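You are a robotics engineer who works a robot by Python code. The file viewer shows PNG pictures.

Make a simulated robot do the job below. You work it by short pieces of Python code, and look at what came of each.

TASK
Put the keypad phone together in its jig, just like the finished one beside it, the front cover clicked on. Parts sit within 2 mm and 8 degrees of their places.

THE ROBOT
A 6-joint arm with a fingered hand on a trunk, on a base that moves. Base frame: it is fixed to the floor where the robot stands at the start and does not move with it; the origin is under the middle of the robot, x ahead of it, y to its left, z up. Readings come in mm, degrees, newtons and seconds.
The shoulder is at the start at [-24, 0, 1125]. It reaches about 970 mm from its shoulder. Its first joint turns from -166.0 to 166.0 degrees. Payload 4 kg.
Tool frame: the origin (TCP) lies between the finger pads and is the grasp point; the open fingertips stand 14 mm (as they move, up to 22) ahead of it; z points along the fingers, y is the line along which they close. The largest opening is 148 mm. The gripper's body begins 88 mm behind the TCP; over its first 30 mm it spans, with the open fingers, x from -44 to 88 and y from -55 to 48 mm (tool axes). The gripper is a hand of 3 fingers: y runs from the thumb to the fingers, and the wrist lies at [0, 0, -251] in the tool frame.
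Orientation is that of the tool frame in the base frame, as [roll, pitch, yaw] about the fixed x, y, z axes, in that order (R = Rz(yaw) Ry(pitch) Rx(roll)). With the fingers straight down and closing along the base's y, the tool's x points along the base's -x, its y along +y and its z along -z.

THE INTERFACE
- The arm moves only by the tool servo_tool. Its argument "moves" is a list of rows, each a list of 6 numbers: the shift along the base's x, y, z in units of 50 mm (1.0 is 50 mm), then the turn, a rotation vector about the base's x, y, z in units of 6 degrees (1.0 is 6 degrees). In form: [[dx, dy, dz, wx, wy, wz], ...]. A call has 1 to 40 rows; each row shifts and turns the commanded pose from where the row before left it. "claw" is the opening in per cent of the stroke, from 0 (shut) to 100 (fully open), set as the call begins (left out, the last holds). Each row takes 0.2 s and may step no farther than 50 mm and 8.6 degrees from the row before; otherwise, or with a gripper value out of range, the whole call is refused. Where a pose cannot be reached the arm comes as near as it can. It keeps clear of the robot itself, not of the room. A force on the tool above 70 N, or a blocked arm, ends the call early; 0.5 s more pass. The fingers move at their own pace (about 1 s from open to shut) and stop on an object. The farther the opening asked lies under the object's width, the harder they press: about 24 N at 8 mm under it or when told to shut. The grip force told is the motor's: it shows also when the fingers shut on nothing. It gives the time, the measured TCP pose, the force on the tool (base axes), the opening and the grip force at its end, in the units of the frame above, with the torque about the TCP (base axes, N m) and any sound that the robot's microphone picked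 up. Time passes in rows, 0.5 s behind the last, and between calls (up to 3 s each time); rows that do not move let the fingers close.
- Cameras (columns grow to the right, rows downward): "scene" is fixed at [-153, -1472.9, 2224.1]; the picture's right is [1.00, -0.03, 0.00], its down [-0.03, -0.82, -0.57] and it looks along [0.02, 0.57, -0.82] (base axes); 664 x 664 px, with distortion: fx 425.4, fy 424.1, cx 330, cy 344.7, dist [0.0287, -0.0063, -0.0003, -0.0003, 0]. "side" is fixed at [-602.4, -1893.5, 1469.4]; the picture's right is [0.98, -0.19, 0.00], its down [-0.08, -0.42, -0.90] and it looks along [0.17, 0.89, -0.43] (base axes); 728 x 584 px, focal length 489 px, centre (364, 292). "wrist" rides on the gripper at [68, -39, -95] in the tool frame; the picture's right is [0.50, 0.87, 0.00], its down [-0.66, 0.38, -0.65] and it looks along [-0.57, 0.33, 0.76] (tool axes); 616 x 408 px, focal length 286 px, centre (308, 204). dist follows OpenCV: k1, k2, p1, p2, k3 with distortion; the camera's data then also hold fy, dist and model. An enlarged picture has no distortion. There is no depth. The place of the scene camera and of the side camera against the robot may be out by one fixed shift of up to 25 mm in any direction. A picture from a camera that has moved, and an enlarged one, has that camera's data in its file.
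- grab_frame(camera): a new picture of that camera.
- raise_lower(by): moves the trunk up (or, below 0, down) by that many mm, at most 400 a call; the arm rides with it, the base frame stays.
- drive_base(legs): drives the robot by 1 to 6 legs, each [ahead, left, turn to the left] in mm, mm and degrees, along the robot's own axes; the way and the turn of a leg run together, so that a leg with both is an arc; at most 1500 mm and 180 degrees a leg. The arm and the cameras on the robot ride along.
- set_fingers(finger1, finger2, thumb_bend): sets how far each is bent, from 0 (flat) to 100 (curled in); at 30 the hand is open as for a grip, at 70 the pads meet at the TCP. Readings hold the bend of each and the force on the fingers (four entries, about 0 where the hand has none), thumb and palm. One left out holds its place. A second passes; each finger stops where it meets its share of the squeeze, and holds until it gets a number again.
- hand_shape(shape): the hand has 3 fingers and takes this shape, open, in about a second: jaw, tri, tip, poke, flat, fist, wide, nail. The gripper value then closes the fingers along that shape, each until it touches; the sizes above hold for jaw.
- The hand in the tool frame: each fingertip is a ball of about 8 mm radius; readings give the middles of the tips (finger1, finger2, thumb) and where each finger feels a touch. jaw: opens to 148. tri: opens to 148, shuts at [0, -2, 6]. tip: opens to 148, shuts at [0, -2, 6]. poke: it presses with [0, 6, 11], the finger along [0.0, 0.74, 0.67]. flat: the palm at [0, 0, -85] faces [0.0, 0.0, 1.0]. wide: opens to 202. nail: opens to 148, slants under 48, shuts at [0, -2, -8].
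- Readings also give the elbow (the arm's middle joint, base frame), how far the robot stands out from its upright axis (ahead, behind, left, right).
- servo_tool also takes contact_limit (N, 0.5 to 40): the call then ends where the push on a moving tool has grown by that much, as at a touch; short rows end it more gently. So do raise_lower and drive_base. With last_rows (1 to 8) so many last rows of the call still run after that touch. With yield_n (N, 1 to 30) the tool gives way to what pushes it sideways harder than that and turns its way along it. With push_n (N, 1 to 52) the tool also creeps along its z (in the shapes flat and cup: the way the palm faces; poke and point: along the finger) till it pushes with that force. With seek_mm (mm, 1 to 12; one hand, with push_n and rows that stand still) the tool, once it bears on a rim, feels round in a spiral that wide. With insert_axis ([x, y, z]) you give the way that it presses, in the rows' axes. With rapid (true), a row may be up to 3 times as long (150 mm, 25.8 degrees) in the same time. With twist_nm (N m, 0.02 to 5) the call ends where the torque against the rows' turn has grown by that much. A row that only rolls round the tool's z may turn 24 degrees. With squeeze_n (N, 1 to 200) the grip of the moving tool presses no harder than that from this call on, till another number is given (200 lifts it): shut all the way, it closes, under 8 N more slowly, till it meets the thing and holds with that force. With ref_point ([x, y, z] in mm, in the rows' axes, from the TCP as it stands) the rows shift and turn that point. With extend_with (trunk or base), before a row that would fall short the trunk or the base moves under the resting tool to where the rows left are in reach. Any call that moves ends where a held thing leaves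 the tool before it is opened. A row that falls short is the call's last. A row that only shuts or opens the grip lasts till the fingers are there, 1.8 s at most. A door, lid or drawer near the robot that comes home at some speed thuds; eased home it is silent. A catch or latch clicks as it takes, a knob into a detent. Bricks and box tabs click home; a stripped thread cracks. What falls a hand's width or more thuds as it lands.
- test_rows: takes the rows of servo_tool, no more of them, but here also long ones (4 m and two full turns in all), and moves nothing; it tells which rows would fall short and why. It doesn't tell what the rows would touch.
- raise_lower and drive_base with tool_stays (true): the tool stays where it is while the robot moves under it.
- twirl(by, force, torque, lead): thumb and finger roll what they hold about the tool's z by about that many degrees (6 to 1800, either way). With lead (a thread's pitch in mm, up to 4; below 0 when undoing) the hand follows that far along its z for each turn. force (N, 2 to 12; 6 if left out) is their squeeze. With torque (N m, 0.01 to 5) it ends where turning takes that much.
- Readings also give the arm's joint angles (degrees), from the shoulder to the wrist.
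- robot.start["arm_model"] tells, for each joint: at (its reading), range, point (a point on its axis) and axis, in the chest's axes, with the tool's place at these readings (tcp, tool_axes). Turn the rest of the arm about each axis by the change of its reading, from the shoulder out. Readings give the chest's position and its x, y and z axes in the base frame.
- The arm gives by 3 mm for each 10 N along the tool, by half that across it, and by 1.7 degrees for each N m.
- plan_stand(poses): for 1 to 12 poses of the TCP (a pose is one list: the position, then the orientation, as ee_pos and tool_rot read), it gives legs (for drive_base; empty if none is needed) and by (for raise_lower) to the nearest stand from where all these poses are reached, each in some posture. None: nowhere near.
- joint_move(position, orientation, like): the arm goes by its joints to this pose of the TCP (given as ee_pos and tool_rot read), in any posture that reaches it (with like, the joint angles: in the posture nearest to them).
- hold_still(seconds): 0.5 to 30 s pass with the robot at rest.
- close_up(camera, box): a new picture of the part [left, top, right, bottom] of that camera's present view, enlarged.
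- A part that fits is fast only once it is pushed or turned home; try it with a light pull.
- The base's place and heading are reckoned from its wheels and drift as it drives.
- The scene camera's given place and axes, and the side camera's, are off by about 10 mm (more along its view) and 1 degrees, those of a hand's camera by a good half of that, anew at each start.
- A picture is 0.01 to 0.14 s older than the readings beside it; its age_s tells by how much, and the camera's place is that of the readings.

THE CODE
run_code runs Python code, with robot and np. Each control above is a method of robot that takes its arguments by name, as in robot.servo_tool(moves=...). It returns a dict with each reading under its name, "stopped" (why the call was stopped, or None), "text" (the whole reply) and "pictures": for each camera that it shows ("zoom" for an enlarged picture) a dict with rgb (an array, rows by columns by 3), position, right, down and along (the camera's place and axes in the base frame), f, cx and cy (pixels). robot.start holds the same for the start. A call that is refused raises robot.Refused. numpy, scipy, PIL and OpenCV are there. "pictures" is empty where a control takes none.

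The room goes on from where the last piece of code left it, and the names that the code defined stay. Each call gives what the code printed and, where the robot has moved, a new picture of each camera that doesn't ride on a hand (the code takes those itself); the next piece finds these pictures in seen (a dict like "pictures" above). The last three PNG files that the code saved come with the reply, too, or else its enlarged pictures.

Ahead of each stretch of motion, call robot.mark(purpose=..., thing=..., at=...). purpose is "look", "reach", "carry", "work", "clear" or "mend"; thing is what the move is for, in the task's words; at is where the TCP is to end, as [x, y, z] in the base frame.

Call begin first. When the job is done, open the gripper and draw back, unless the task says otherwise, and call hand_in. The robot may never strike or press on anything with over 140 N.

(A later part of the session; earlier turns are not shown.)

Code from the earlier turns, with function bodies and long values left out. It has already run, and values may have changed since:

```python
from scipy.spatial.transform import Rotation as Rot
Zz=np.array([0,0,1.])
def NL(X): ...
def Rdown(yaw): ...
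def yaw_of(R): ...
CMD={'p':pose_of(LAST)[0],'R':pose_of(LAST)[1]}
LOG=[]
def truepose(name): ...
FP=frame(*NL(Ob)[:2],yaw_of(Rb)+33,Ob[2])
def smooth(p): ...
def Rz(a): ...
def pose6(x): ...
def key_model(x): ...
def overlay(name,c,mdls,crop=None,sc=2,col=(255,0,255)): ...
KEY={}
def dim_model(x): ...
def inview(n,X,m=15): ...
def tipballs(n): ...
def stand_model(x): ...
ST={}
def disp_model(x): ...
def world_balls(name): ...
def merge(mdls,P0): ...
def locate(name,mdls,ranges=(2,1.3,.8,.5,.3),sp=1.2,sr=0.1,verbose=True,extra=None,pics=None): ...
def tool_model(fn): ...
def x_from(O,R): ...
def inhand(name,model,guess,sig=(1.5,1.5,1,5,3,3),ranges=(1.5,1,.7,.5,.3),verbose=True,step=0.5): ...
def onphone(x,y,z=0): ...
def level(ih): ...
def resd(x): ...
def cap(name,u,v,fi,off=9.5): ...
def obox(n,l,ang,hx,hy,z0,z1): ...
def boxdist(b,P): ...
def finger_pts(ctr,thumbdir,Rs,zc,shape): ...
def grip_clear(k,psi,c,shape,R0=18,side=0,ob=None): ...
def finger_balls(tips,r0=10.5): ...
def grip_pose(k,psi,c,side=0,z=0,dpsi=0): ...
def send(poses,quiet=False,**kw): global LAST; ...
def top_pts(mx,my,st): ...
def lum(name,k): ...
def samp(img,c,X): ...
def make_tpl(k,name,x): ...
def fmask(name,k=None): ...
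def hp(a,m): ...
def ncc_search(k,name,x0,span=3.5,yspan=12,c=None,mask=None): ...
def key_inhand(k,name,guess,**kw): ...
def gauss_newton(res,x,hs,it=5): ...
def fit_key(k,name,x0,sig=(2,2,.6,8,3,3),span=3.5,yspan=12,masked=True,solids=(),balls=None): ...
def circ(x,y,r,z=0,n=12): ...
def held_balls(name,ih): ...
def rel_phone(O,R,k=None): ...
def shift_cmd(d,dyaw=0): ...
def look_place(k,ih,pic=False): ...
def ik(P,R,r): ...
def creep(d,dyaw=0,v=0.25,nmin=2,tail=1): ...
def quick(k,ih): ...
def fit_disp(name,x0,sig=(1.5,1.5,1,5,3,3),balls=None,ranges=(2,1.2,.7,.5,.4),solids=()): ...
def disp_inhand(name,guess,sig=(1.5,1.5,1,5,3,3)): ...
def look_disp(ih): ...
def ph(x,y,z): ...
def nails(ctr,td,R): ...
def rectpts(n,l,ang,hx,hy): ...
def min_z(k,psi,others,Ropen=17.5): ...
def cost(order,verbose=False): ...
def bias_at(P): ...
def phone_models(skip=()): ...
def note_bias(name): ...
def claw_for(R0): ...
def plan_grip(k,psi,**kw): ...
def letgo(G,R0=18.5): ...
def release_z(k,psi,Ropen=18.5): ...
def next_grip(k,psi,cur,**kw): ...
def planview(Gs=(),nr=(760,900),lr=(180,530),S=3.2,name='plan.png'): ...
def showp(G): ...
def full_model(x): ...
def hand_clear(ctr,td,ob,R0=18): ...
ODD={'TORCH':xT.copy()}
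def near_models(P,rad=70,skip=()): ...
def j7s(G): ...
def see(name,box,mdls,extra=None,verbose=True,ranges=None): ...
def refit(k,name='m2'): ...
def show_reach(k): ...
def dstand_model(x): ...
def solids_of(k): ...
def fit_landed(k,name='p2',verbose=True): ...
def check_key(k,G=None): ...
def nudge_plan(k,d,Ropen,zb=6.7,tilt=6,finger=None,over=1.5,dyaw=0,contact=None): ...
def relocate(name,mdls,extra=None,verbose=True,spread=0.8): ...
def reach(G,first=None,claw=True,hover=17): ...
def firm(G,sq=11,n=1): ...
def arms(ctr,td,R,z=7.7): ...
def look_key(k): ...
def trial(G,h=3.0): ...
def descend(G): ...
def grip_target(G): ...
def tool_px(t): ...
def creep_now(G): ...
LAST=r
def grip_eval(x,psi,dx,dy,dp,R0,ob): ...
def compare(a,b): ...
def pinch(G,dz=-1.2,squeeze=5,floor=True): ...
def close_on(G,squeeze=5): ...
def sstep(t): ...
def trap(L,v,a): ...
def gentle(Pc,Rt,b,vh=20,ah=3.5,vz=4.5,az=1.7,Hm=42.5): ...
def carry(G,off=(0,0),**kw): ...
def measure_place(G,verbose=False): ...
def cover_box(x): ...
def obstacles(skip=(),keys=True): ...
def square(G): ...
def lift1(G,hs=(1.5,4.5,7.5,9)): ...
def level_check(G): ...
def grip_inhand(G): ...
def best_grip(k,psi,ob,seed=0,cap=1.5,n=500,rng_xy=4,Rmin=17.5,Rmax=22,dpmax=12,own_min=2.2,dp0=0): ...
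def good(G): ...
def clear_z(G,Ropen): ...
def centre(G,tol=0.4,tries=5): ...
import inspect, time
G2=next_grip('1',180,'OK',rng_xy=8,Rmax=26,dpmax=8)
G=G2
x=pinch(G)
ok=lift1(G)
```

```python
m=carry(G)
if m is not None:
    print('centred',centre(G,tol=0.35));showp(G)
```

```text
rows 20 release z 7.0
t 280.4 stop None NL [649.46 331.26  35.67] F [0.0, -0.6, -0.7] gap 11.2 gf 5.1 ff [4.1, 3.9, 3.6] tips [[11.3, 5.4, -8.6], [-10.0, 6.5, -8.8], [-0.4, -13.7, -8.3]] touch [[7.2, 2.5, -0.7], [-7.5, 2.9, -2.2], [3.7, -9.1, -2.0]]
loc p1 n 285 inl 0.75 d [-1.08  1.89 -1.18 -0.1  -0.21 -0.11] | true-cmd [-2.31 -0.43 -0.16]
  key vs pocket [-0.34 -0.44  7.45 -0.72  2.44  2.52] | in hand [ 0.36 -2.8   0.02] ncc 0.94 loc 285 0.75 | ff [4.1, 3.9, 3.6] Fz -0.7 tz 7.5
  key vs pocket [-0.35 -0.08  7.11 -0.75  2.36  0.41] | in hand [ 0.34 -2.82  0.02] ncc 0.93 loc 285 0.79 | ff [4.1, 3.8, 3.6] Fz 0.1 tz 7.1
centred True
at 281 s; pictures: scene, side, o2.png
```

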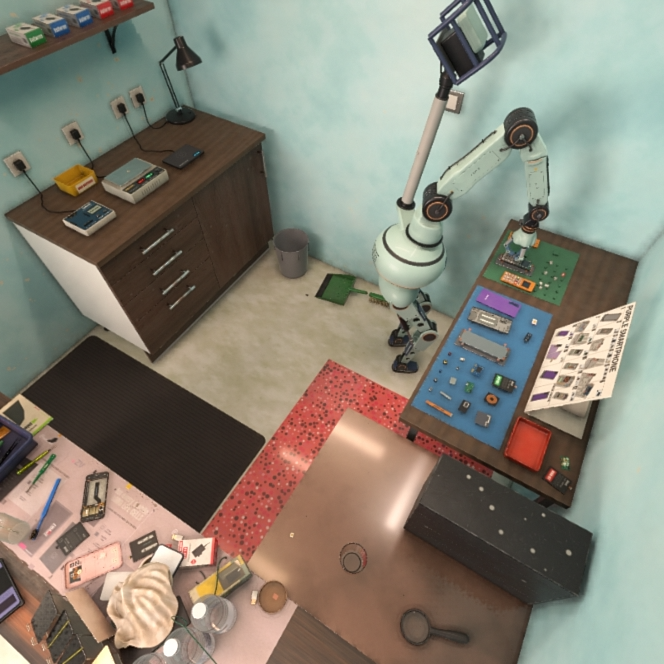

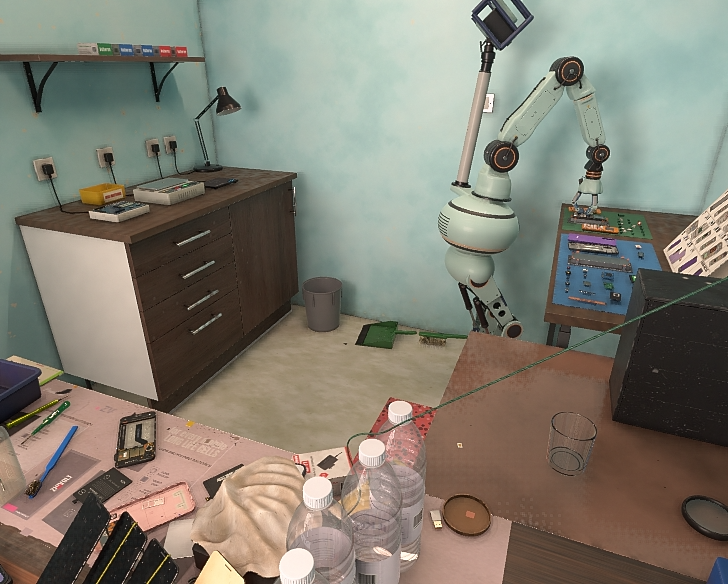

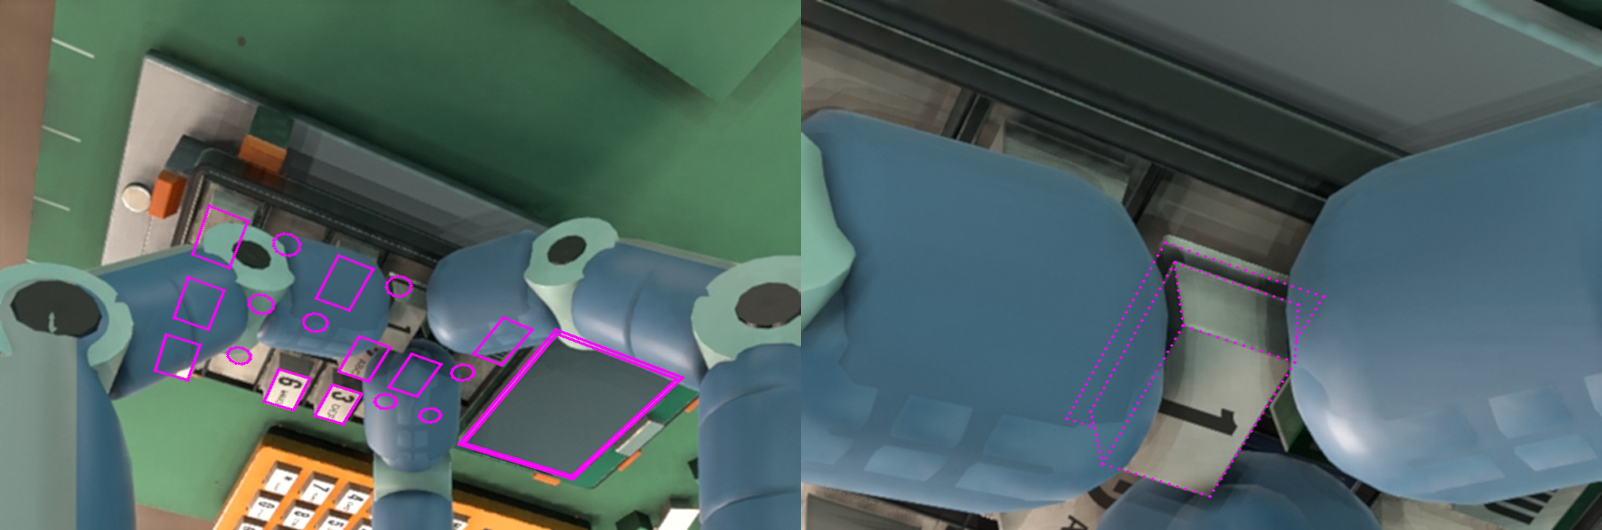

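```python
G2=next_grip('7',180,'1',rng_xy=8,Rmax=26,dpmax=8)
print(letgo(G,G2['p'][3]))
```

```text
grip 7 180 [-2.2  5.7 -2.2 22.5] own/pre/fin [3.9 1.2 1.5] st(0, 2) J7 7
t 282.2 stop None NL [649.6  331.23  35.17] F [-0.08, -0.17, -0.08] gap 28.3 gf 0.1 ff [0.0, 0.0, 0.0] tips [[19.1, 10.1, -7.7], [-18.6, 11.5, -7.8], [0.1, -23.4, -9.2]] touch None
LANDED 1 free fit [-2.59 -0.28  0.66 -1.02 13.53  0.17] final [-2.59 -0.28  0.66 -1.02 13.53  0.17] {'ncc0': 0.67, 'ncc': 0.98, 'vis': 1.0, 'n': 291, 'inl': 0.86} CHECK
False
at 282 s; pictures: scene, side, o3.png
```

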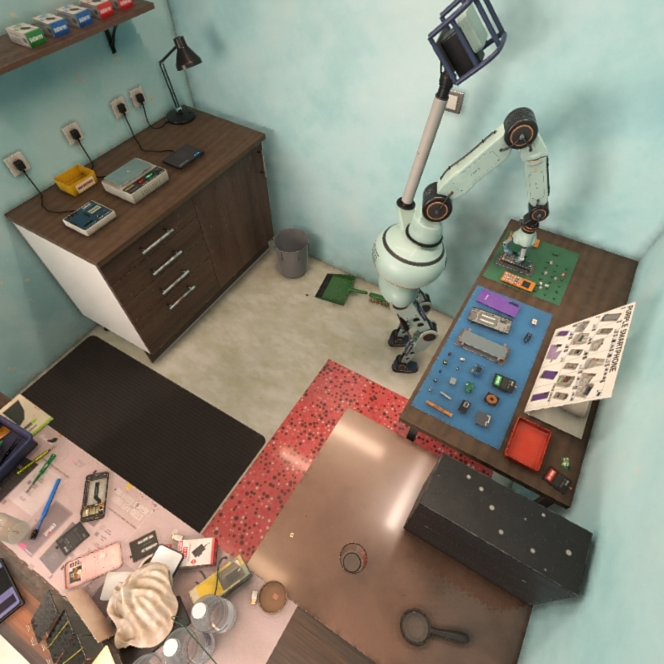

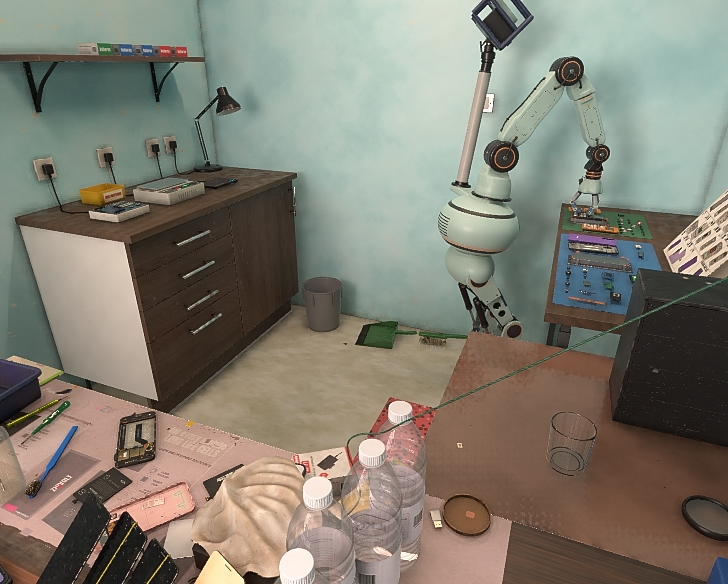

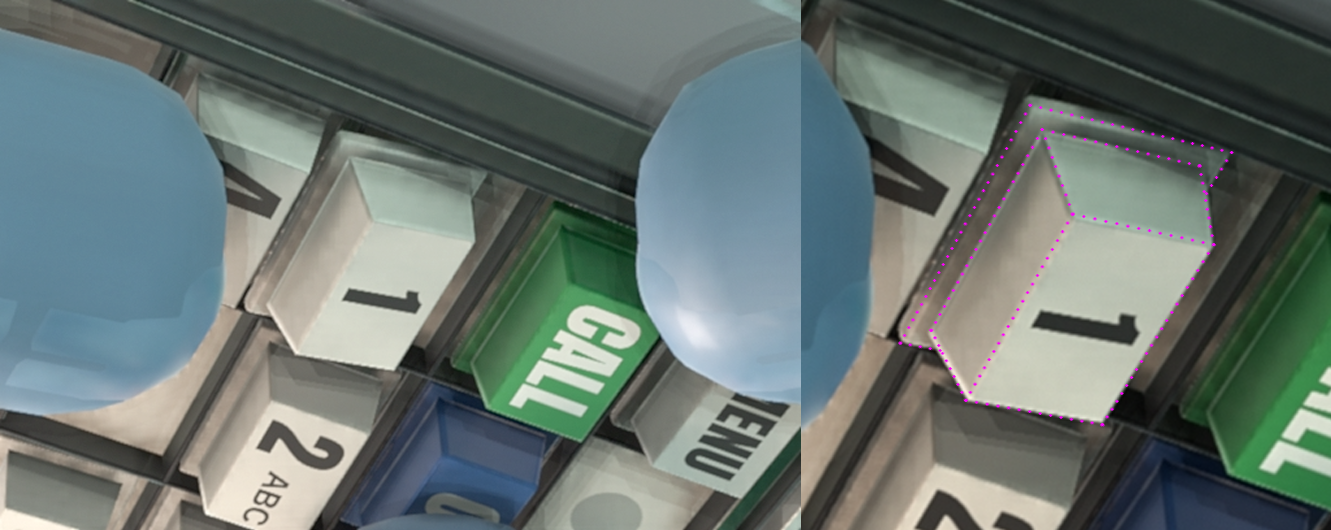

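```python
def nudge(k,d,Ropen,**kw):
    pl=nudge_plan(k,d,Ropen,**kw)
    Pt,_=truepose('p1');b=0.7*(Pt-CMD['p'])+0.3*bias_at(Pt)
    robot.mark(purpose='mend',thing=f'key {k} off the rib into its pocket',at=pl[2][0].tolist())
    P0=CMD['p'].copy();R0_=CMD['R'].copy();A,B,C=[(p-b,R) for p,R in pl]
    midR=Rot.from_rotvec(0.5*Rot.from_matrix(A[1]@R0_.T).as_rotvec()).as_matrix()@R0_
    poses=[(P0*0.7+A[0]*0.3+Zz*1.5,midR),A,(B[0]+Zz*0.6,B[1]),B]+[(B[0]+(C[0]-B[0])*t,B[1]) for t in (0.3,0.55,0.75,0.9,1.0)]
    print([(NL(p)-NL(P0)).round(1).tolist() for p,R in (A,B,C)])
    send(poses)
    robot.mark(purpose='clear',thing=f'key {k}',at=(CMD['p']+Zz*16).tolist())
    Rl=Rdown(yaw_of(CMD['R']));p0=CMD['p'].copy();R0_=CMD['R'].copy();rv=Rot.from_matrix(Rl@R0_.T).as_rotvec();dw=FP[1]@np.r_[d,0]/np.linalg.norm(d)
    send([(p0+Zz*h-dw*a,Rot.from_rotvec(rv*t).as_matrix()@R0_) for h,t,a in ((1,0,1.2),(5,0.2,3),(11,0.7,4),(15,1,4))])
    return check_key(k)
print(nudge('1',(1,0),23.1,zb=6.7,over=0.9))
```

```text
finger 2 angle off 4.0 edge height 7.5 need 2.6
[[7.4, -1.5, 4.9], [7.9, -1.5, 1.9], [15.7, -1.5, 1.9]]
t 284.1 stop None NL [664.66 331.36  36.97] F [-0.3, -0.1, 0.1] gap 29.5 gf 0.0 ff [0.0, 0.1, 0.1] tips [[19.1, 10.1, -7.7], [-18.6, 11.5, -7.8], [0.1, -23.4, -9.2]] touch None
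t 285.3 stop None NL [661.57 330.78  50.87] F [-0.1, -0.2, 0.3] gap 29.5 gf 0.0 ff [0.0, 0.1, 0.1] tips [[19.1, 10.1, -7.7], [-18.6, 11.5, -7.8], [0.1, -23.4, -9.2]] touch None
LANDED 1 free fit [ 0.62 -0.46 -1.08  2.26  0.23  0.25] final [ 0.37 -0.01 -0.03  0.49  0.48 -0.19] {'ncc0': 0.71, 'ncc': 0.99, 'vis': 0.95, 'n': 278, 'inl': 0.83} OK
True
at 285 s; pictures: scene, side, o3.png
```

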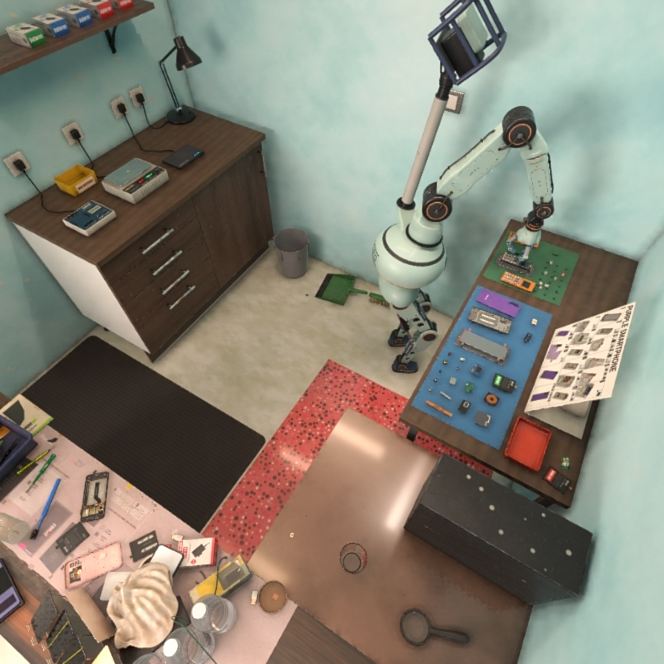

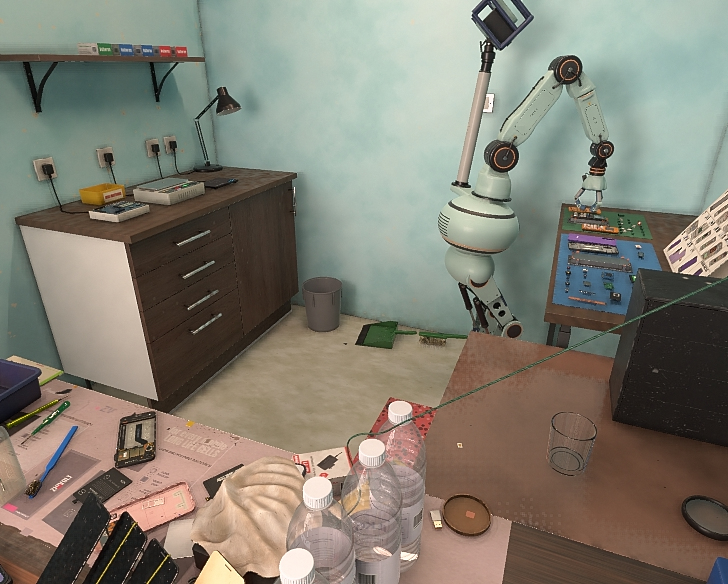

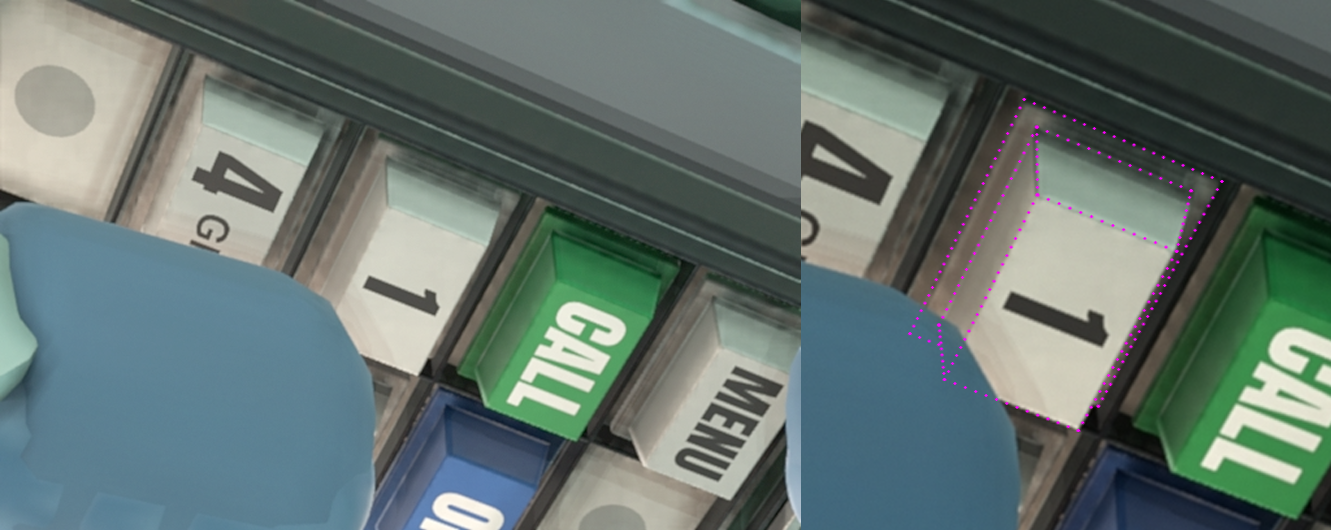

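```python
G=G2;G['zk']=0.0
reach(G,claw=False)
for tg,kw,r in LOG:
    if 'claw' in kw and kw['claw']>0 and NL(tg[0])[0]<690 and r['t']>100: print(r['t'],kw,r['finger_gap'])
```

```text
t 287.2 stop None NL [794.34 343.91  16.47] F [0.1, 0.2, 0.3] gap 29.5 gf 0.1 ff [0.1, 0.0, 0.0] tips [[19.1, 10.1, -7.7], [-18.6, 11.5, -7.8], [0.1, -23.4, -9.2]] touch None
loc m1 n 391 inl 0.43 d [ 0.04  0.88 -0.25 -0.09  0.1  -0.11] | true-cmd [-1.06  0.36 -0.99]
key 7 moved [ 0.07  0.01 -0.01  0.51  0.   -0.  ] 0.99 259
105.1 {'claw': 14.800269513499867} 20.0
116.7 {'claw': 15.611518572790366} 22.2
149.8 {'claw': 10.135135135135135} 14.5
212.7 {'claw': 12.837837837837839} 18.6
225.8 {'claw': 15.992747738779752} 22.8
238.2 {'claw': 12.837837837837839} 19.0
251.7 {'claw': 13.513513513513514} 19.0
266.6 {'claw': 19.689016353043094} 29.5
282.2 {'claw': 19.572345400953058} 28.3
at 287 s; pictures: scene, side, o1.png
```

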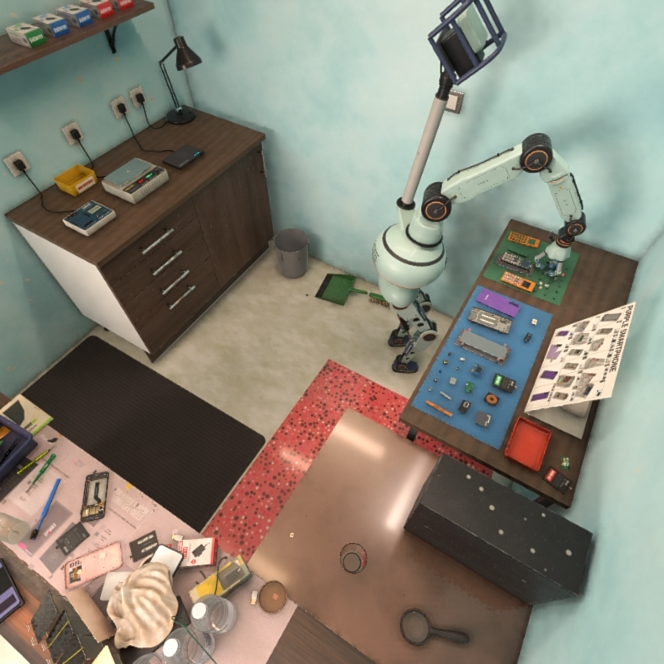

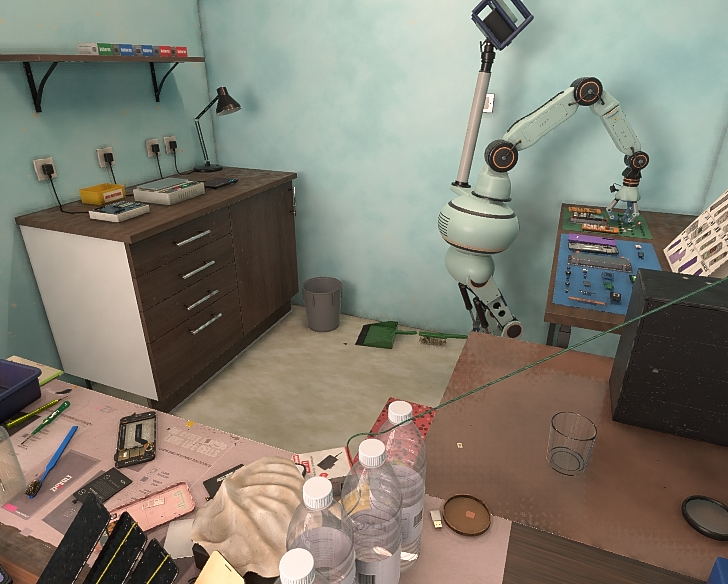

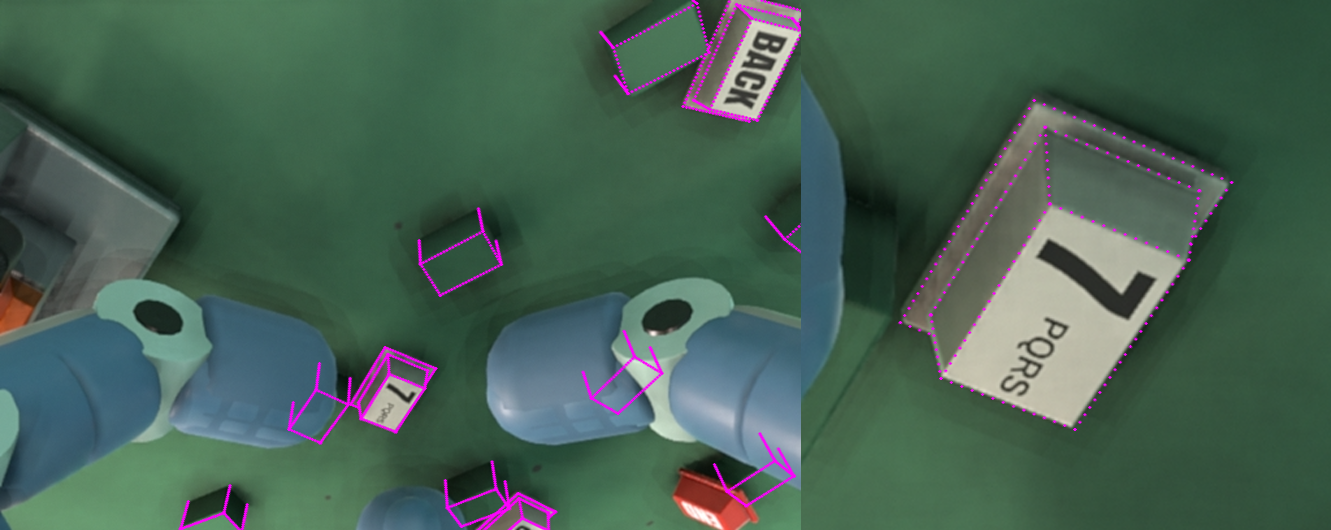

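```python
def settled(G):
    ff=[LAST['finger forces'][i] for i in (0,1,4)];tilt=np.degrees(np.arccos(min(1,abs(G['ih'][1][2,2]))));s=abs(square(G))
    return np.linalg.norm(G['ih'][0]-G['ih0'][0])<1.0 and min(ff)>3 and tilt<4 and G['info']['ncc']>0.88 and 9.5<LAST['finger_gap']<13.5 and (s<7 if G['psi']%180==0 else 7<s<16)
x=pinch(G)
if x is not None and good(G):
    ok=lift1(G);print('lift',ok,settled(G))
    if ok or settled(G):
        m=carry(G)
        if m is not None:
            print('centred',centre(G,tol=0.3));showp(G)
```

```text
t 288.4 stop None NL [794.82 344.46  -0.63] F [0.1, 0.4, 1.2] gap 29.5 gf 0.0 ff [0.4, 0.4, 0.0] tips [[19.1, 10.1, -7.7], [-18.3, 10.9, -9.6], [0.1, -23.4, -9.2]] touch [[16.4, 7.9, -0.4], [-22.8, 21.0, -7.4], None]
t 289.1 stop None NL [794.74 344.41  -0.83] F [0.0, 0.2, 2.5] gap 29.6 gf 0.1 ff [0.6, 1.6, 0.5] tips [[19.1, 10.1, -7.7], [-19.2, 10.7, -7.7], [0.1, -23.4, -9.2]] touch [[16.7, 9.6, -0.3], [-19.4, 12.5, -3.6], [-0.1, -23.1, -1.3]]
t 290.2 stop None NL [796.58 343.22   1.07] F [-0.35, 0.12, 3.27] gap 7.1 gf 4.8 ff [4.4, 4.2, 4.2] tips [[11.0, 5.6, -7.5], [-11.3, 5.5, -7.4], [0.1, -12.8, -6.6]] touch [[8.4, 2.5, -0.3], [-7.8, 3.3, -0.4], [2.2, -8.8, -1.0]]
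in hand 7 [ 0.82 -3.26  0.25] rot [ 4.01  0.78 -0.58] {'ncc0': 0.78, 'ncc': 0.95, 'vis': 0.77, 'n': 103, 'inl': 0.99}
grip good: False turn -0.6
at 290 s; pictures: scene, side, o2.png
```

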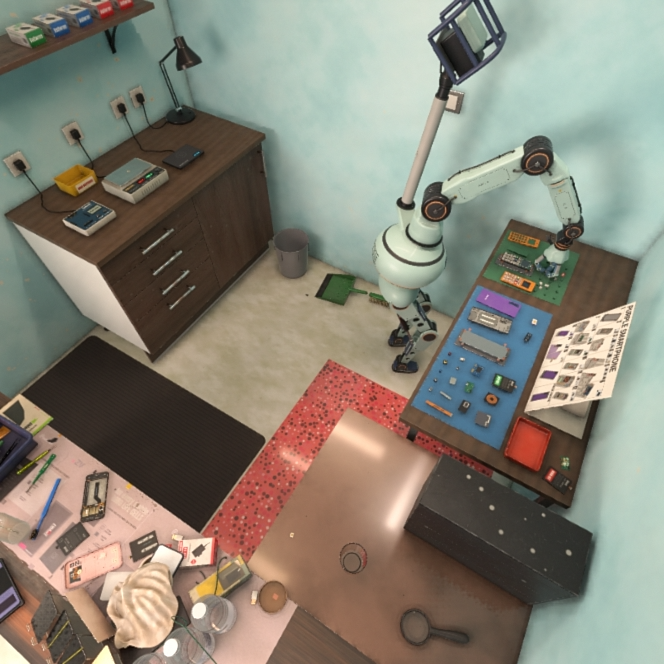

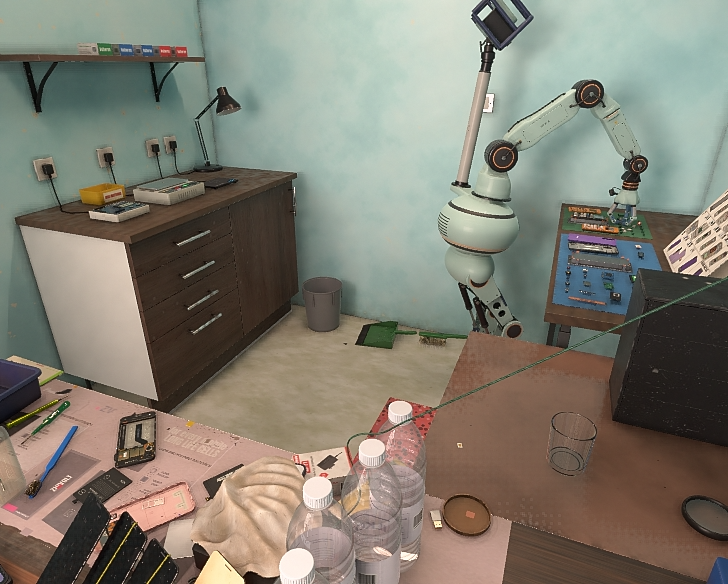

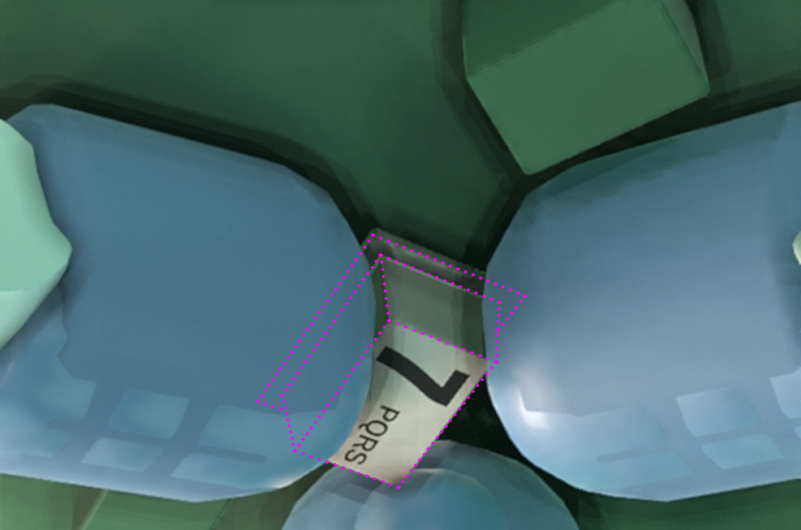

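```python
ok=lift1(G);print('lift',ok,settled(G))
if ok or settled(G):
    m=carry(G)
    if m is not None:
        print('centred',centre(G,tol=0.3));showp(G)
```

```text
t 291.3 stop None NL [795.46 344.4    8.17] F [0.0, -0.1, -0.3] gap 9.3 gf 5.2 ff [4.6, 5.0, 4.5] tips [[11.1, 5.9, -8.9], [-10.8, 6.0, -8.0], [-0.2, -14.6, -7.7]] touch [[7.5, 1.5, -0.8], [-6.4, 1.3, -1.0], [0.5, -8.5, -1.7]]
in hand 7 [ 0.15 -3.27  0.25] rot [ 1.06 -0.33  0.09] {'ncc0': 0.79, 'ncc': 0.96, 'vis': 0.8, 'n': 110, 'inl': 0.85}
   apparent shift [-0.67 -0.01 -0.  ]
lift False False
at 291 s; pictures: scene, side, o3.png
```

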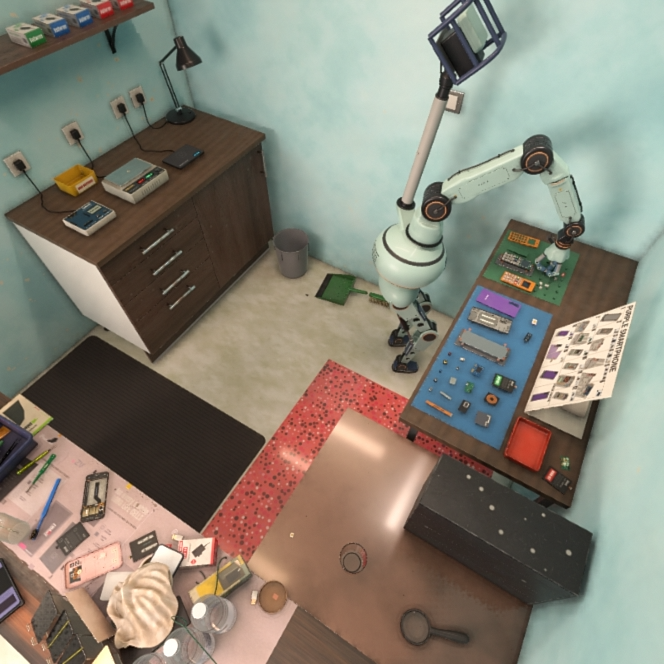

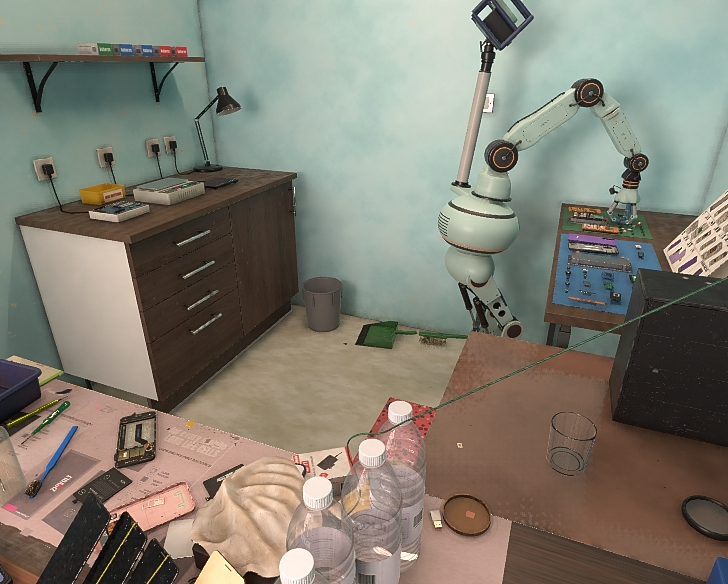

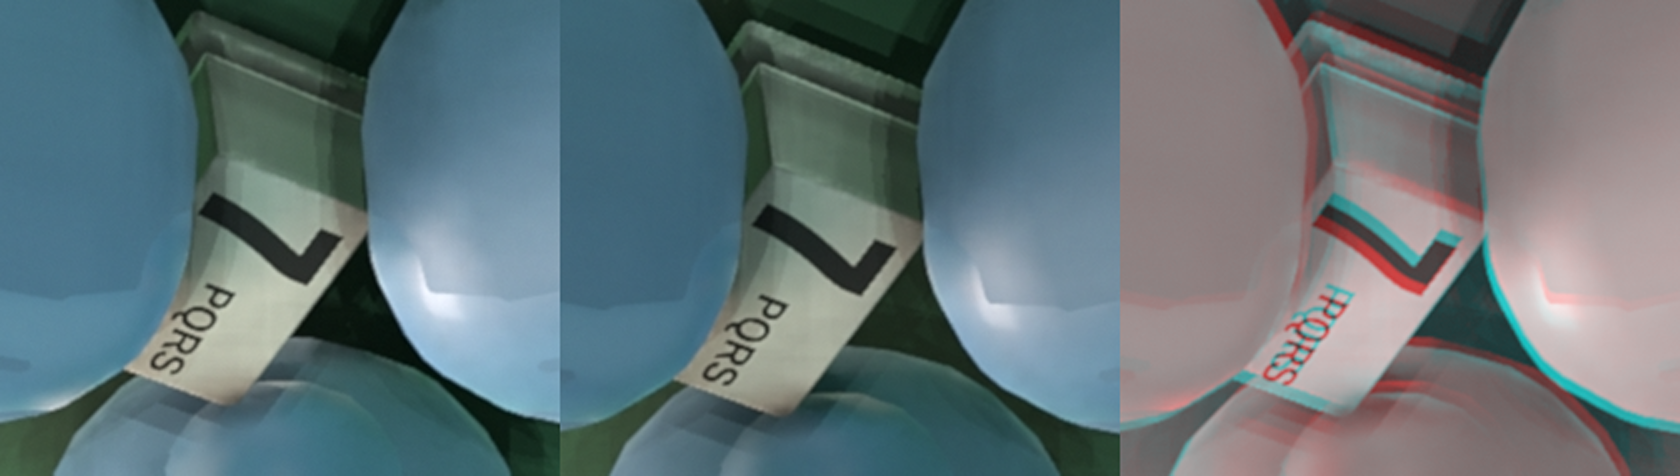

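```python
m=carry(G)
if m is not None:
    print('centred',centre(G,tol=0.3));showp(G)
```

```text
rows 21 release z 7.0
t 295.9 stop None NL [626.04 332.99  35.87] F [0.7, 0.0, 0.6] gap 9.3 gf 5.3 ff [4.8, 4.8, 4.2] tips [[11.1, 5.9, -8.9], [-10.8, 6.0, -8.0], [-0.2, -14.6, -7.7]] touch [[8.2, 1.6, -0.7], [-7.1, 2.9, -0.6], [2.6, -7.8, -1.1]]
loc p1 n 356 inl 0.7 d [-1.34  1.55 -0.28 -0.13 -0.11  0.13] | true-cmd [-2.18  0.27  0.03]
  key vs pocket [-0.85  0.26  7.69  0.09  4.27  0.16] | in hand [ 0.36 -3.32  0.02] ncc 0.95 loc 356 0.7 | ff [4.8, 4.8, 4.2] Fz 0.6 tz 7.7
  key vs pocket [-0.31 -0.48  6.65  0.1   4.14  0.51] | in hand [ 0.38 -3.26  0.02] ncc 0.95 loc 354 0.69 | ff [4.9, 4.7, 4.1] Fz -0.2 tz 6.7
  key vs pocket [ 0.58  0.01  6.64  0.1   4.18 -0.02] | in hand [ 0.37 -3.27  0.02] ncc 0.95 loc 358 0.68 | ff [4.8, 4.7, 4.0] Fz 0.6 tz 6.7
  key vs pocket [ 0.54  0.02  6.65  0.11  4.23 -0.02] | in hand [ 0.37 -3.28  0.02] ncc 0.95 loc 356 0.66 | ff [4.8, 4.7, 3.9] Fz -0.5 tz 6.7
  key vs pocket [-0.38  0.28  7.43  0.11  4.11  0.01] | in hand [ 0.38 -3.27  0.02] ncc 0.95 loc 352 0.68 | ff [4.8, 4.7, 4.0] Fz -0.6 tz 7.4
centred True
at 298 s; pictures: scene, side, o2.png
```

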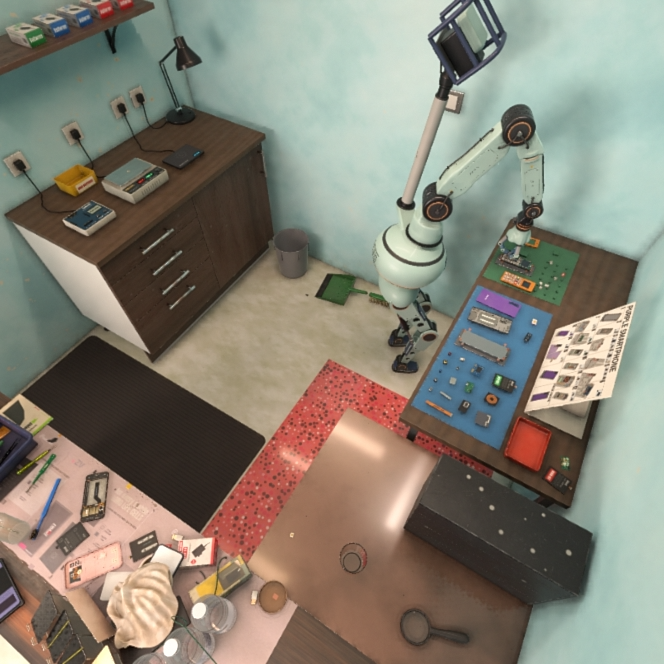

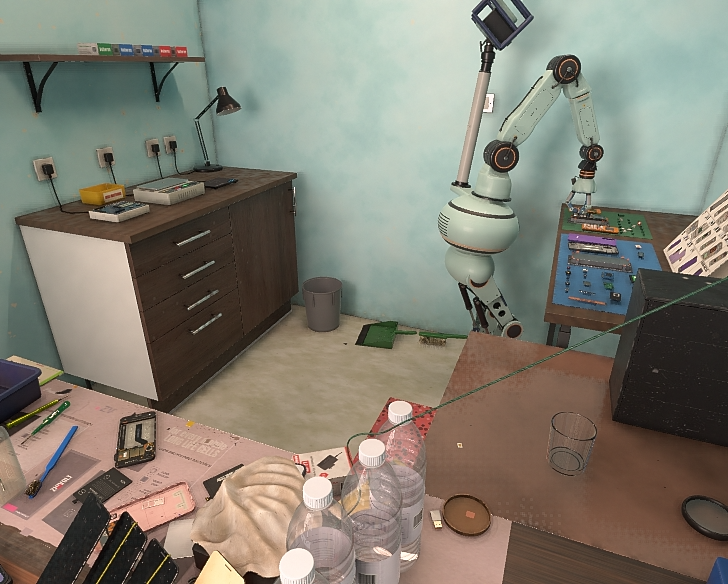

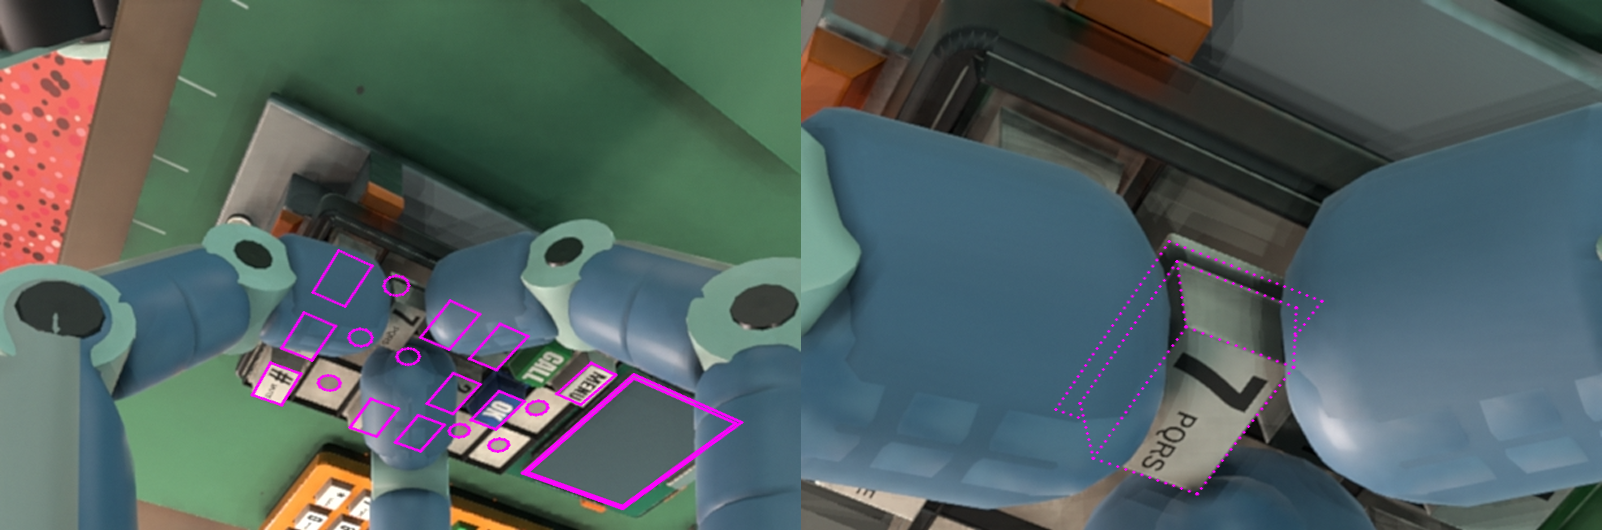

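```python
print(claw_for(16.5))
print(letgo(G,16.5))
```

```text
11.486486486486486
t 298.7 stop None NL [626.6  333.23  36.77] F [0.14, -0.14, 0.01] gap 15.8 gf 0.0 ff [0.0, 0.0, 0.0] tips [[14.0, 7.8, -8.0], [-14.4, 7.7, -7.9], [-0.1, -17.7, -7.8]] touch None
LANDED 7 free fit [-0.51  0.39 -0.07  0.81  0.19  0.08] final [-0.52  0.41 -0.    0.51 -0.07  0.17] {'ncc0': 0.74, 'ncc': 0.98, 'vis': 0.97, 'n': 222, 'inl': 0.93} OK
True
at 299 s; pictures: scene, side, o3.png
```

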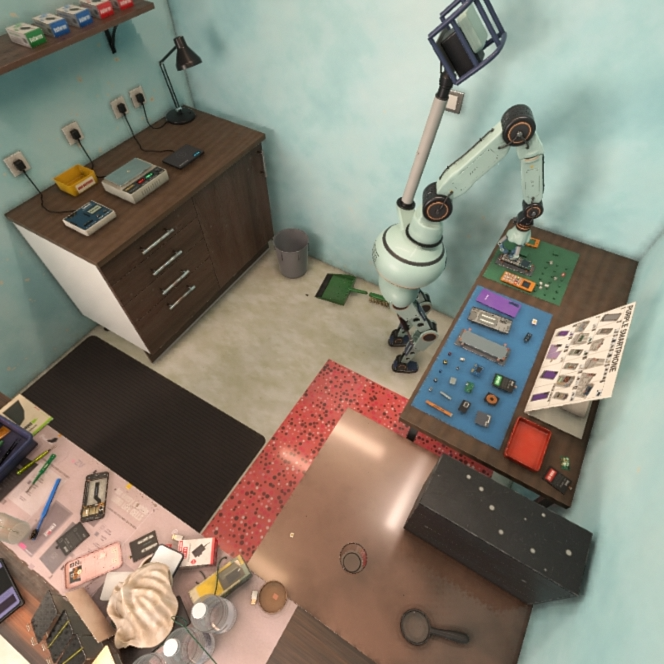

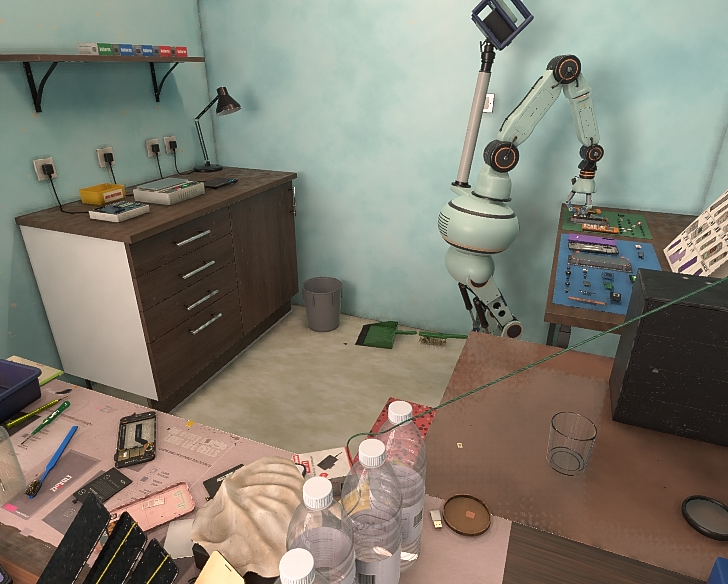

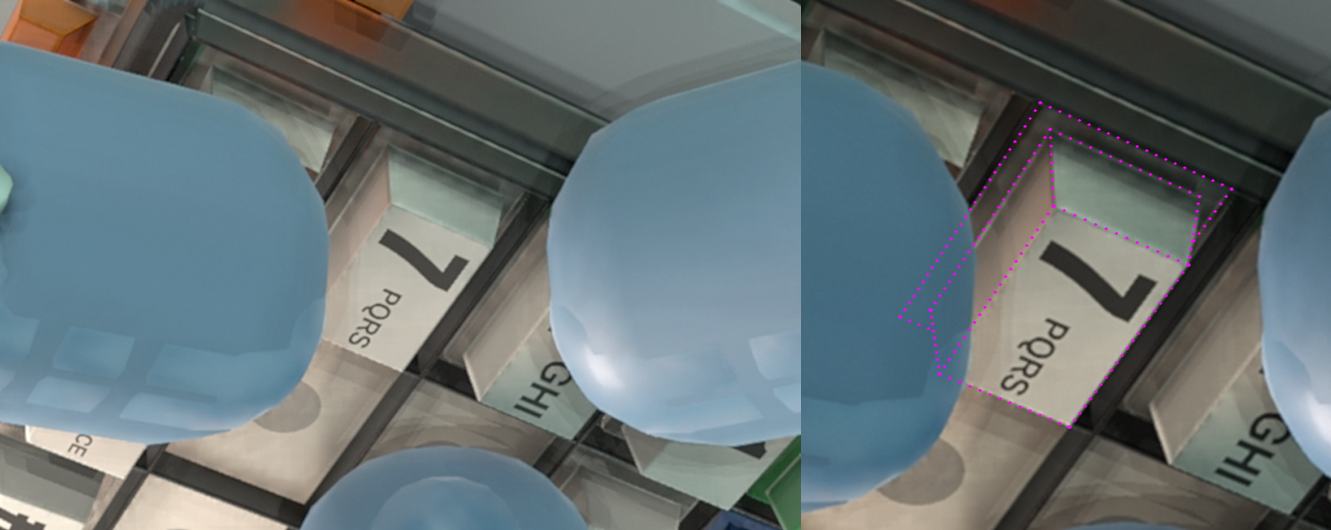

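```python
for k in ['BACK','8','9','END','TORCH','5']: print(k,np.round(KEY[k],1))
print(ODD)
GB=plan_grip('BACK',270,rng_xy=8,Rmax=26,dpmax=3,dp0=-10);j7s(GB)
GB0=plan_grip('BACK',0,rng_xy=8,Rmax=26,dpmax=8);j7s(GB0)
GB1=plan_grip('BACK',180,rng_xy=8,Rmax=26,dpmax=8)
G8=plan_grip('8',90,rng_xy=8,Rmax=26,dpmax=3,dp0=-10);j7s(G8)
G80=plan_grip('8',0,rng_xy=8,Rmax=26,dpmax=8);j7s(G80)
G81=plan_grip('8',180,rng_xy=8,Rmax=26,dpmax=8)
planview([GB,G8])
```

```text
BACK [799.6 414.7 851.4  26.1   0.   -0. ]
8 [841.4 325.  851.4   4.5   0.   -0. ]
9 [801.  240.4 851.4 -13.4   0.   -0. ]
END [864.3 361.2 857.4 -15.3  56.2   1.2]
TORCH [794.9 261.4 851.3  20.3   0.    0. ]
5 [819.5 260.6 851.3  97.1   0.    0. ]
{'TORCH': array([794.95, 261.44, 857.54,  20.35,  -0.  , 180.  ]), '5': array([819.49, 260.61, 857.54,  97.09,  -0.  , 180.  ])}
grip BACK 270 [  1.9   4.7 -10.1  20.6] own/pre/fin [2.2 4.9 1.5] st(0, 0) J7 -83
  roll 0 J7 grip -83 place -75 now 21.8
  roll 120 J7 grip 157 place 165 now 21.8
  roll -120 J7 grip 37 place 45 now 21.8
grip BACK 0 [ 4.8 -1.3  0.1 23.7] own/pre/fin [7.6 1.2 1.5] st(0, 0) J7 177
  roll 0 J7 grip 176 place -165 now 21.8
  roll 120 J7 grip 56 place 75 now 21.8
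  roll -120 J7 grip -64 place -45 now 21.8
grip BACK 180 [-1.1 -8.   5.8 24.2] own/pre/fin [ 4.1 -0.9 -2.9] st(1, 0) J7 -9
grip 8 90 [ 0.  -4.2 -7.  24.3] own/pre/fin [6.8 1.1 1.4] END J7 105
  roll 0 J7 grip 105 place 110 now 21.8
  roll 120 J7 grip -15 place -10 now 21.8
  roll -120 J7 grip -135 place -130 now 21.8
grip 8 0 [-2.   0.7  0.  17.5] own/pre/fin [ 2.5 -5.1 -4.4] st(2, 2) J7 -172
  roll 0 J7 grip -172 place -160 now 21.8
  roll 120 J7 grip 68 place 80 now 21.8
  roll -120 J7 grip -52 place -40 now 21.8
grip 8 180 [-5.7  3.8  0.1 23.4] own/pre/fin [ 4.7 -4.4 -5. ] st(1, 2) J7 8
at 299 s; pictures: plan.png
```

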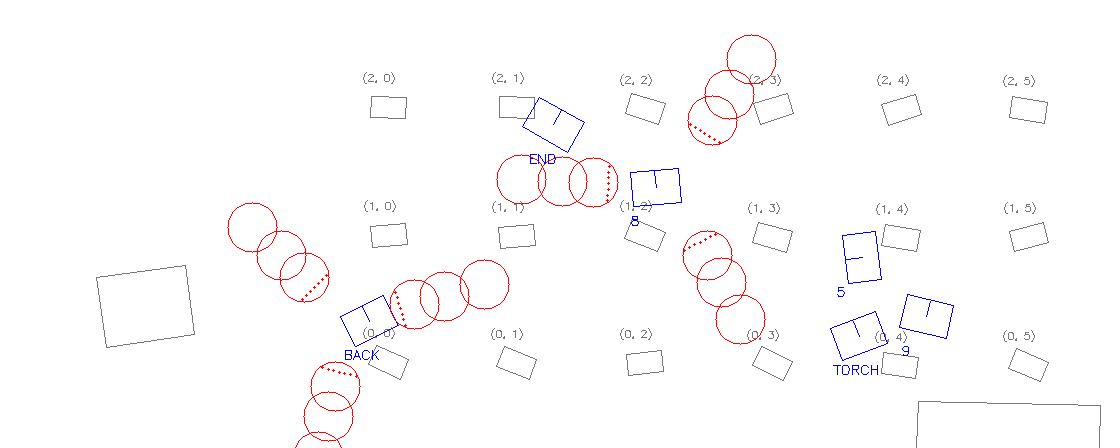

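```python
G=plan_grip('BACK',270,rng_xy=8,Rmin=21,Rmax=26,dpmax=1,dp0=-10.5,own_min=3);G['zk']=0.0
reach(G,claw=True)
```

```text
grip BACK 270 [  2.6   4.  -10.5  21. ] own/pre/fin [3.1 4.5 1.5] st(0, 0) J7 -83
t 302.4 stop None NL [800.29 418.84  17.77] F [0.4, 0.5, -0.4] gap 24.8 gf 0.0 ff [0.0, 0.0, 0.0] tips [[17.5, 10.3, -7.9], [-18.1, 10.1, -8.1], [0.3, -21.5, -7.5]] touch None
loc m1 n 197 inl 0.52 d [-1.37  1.17  0.73 -0.21  0.07 -0.14] | true-cmd [-1.33 -0.8   0.03]
key BACK moved [ 0.07  0.05  0.   -0.98 -0.    0.  ] 0.96 268
at 302 s; pictures: scene, side, o1.png
```

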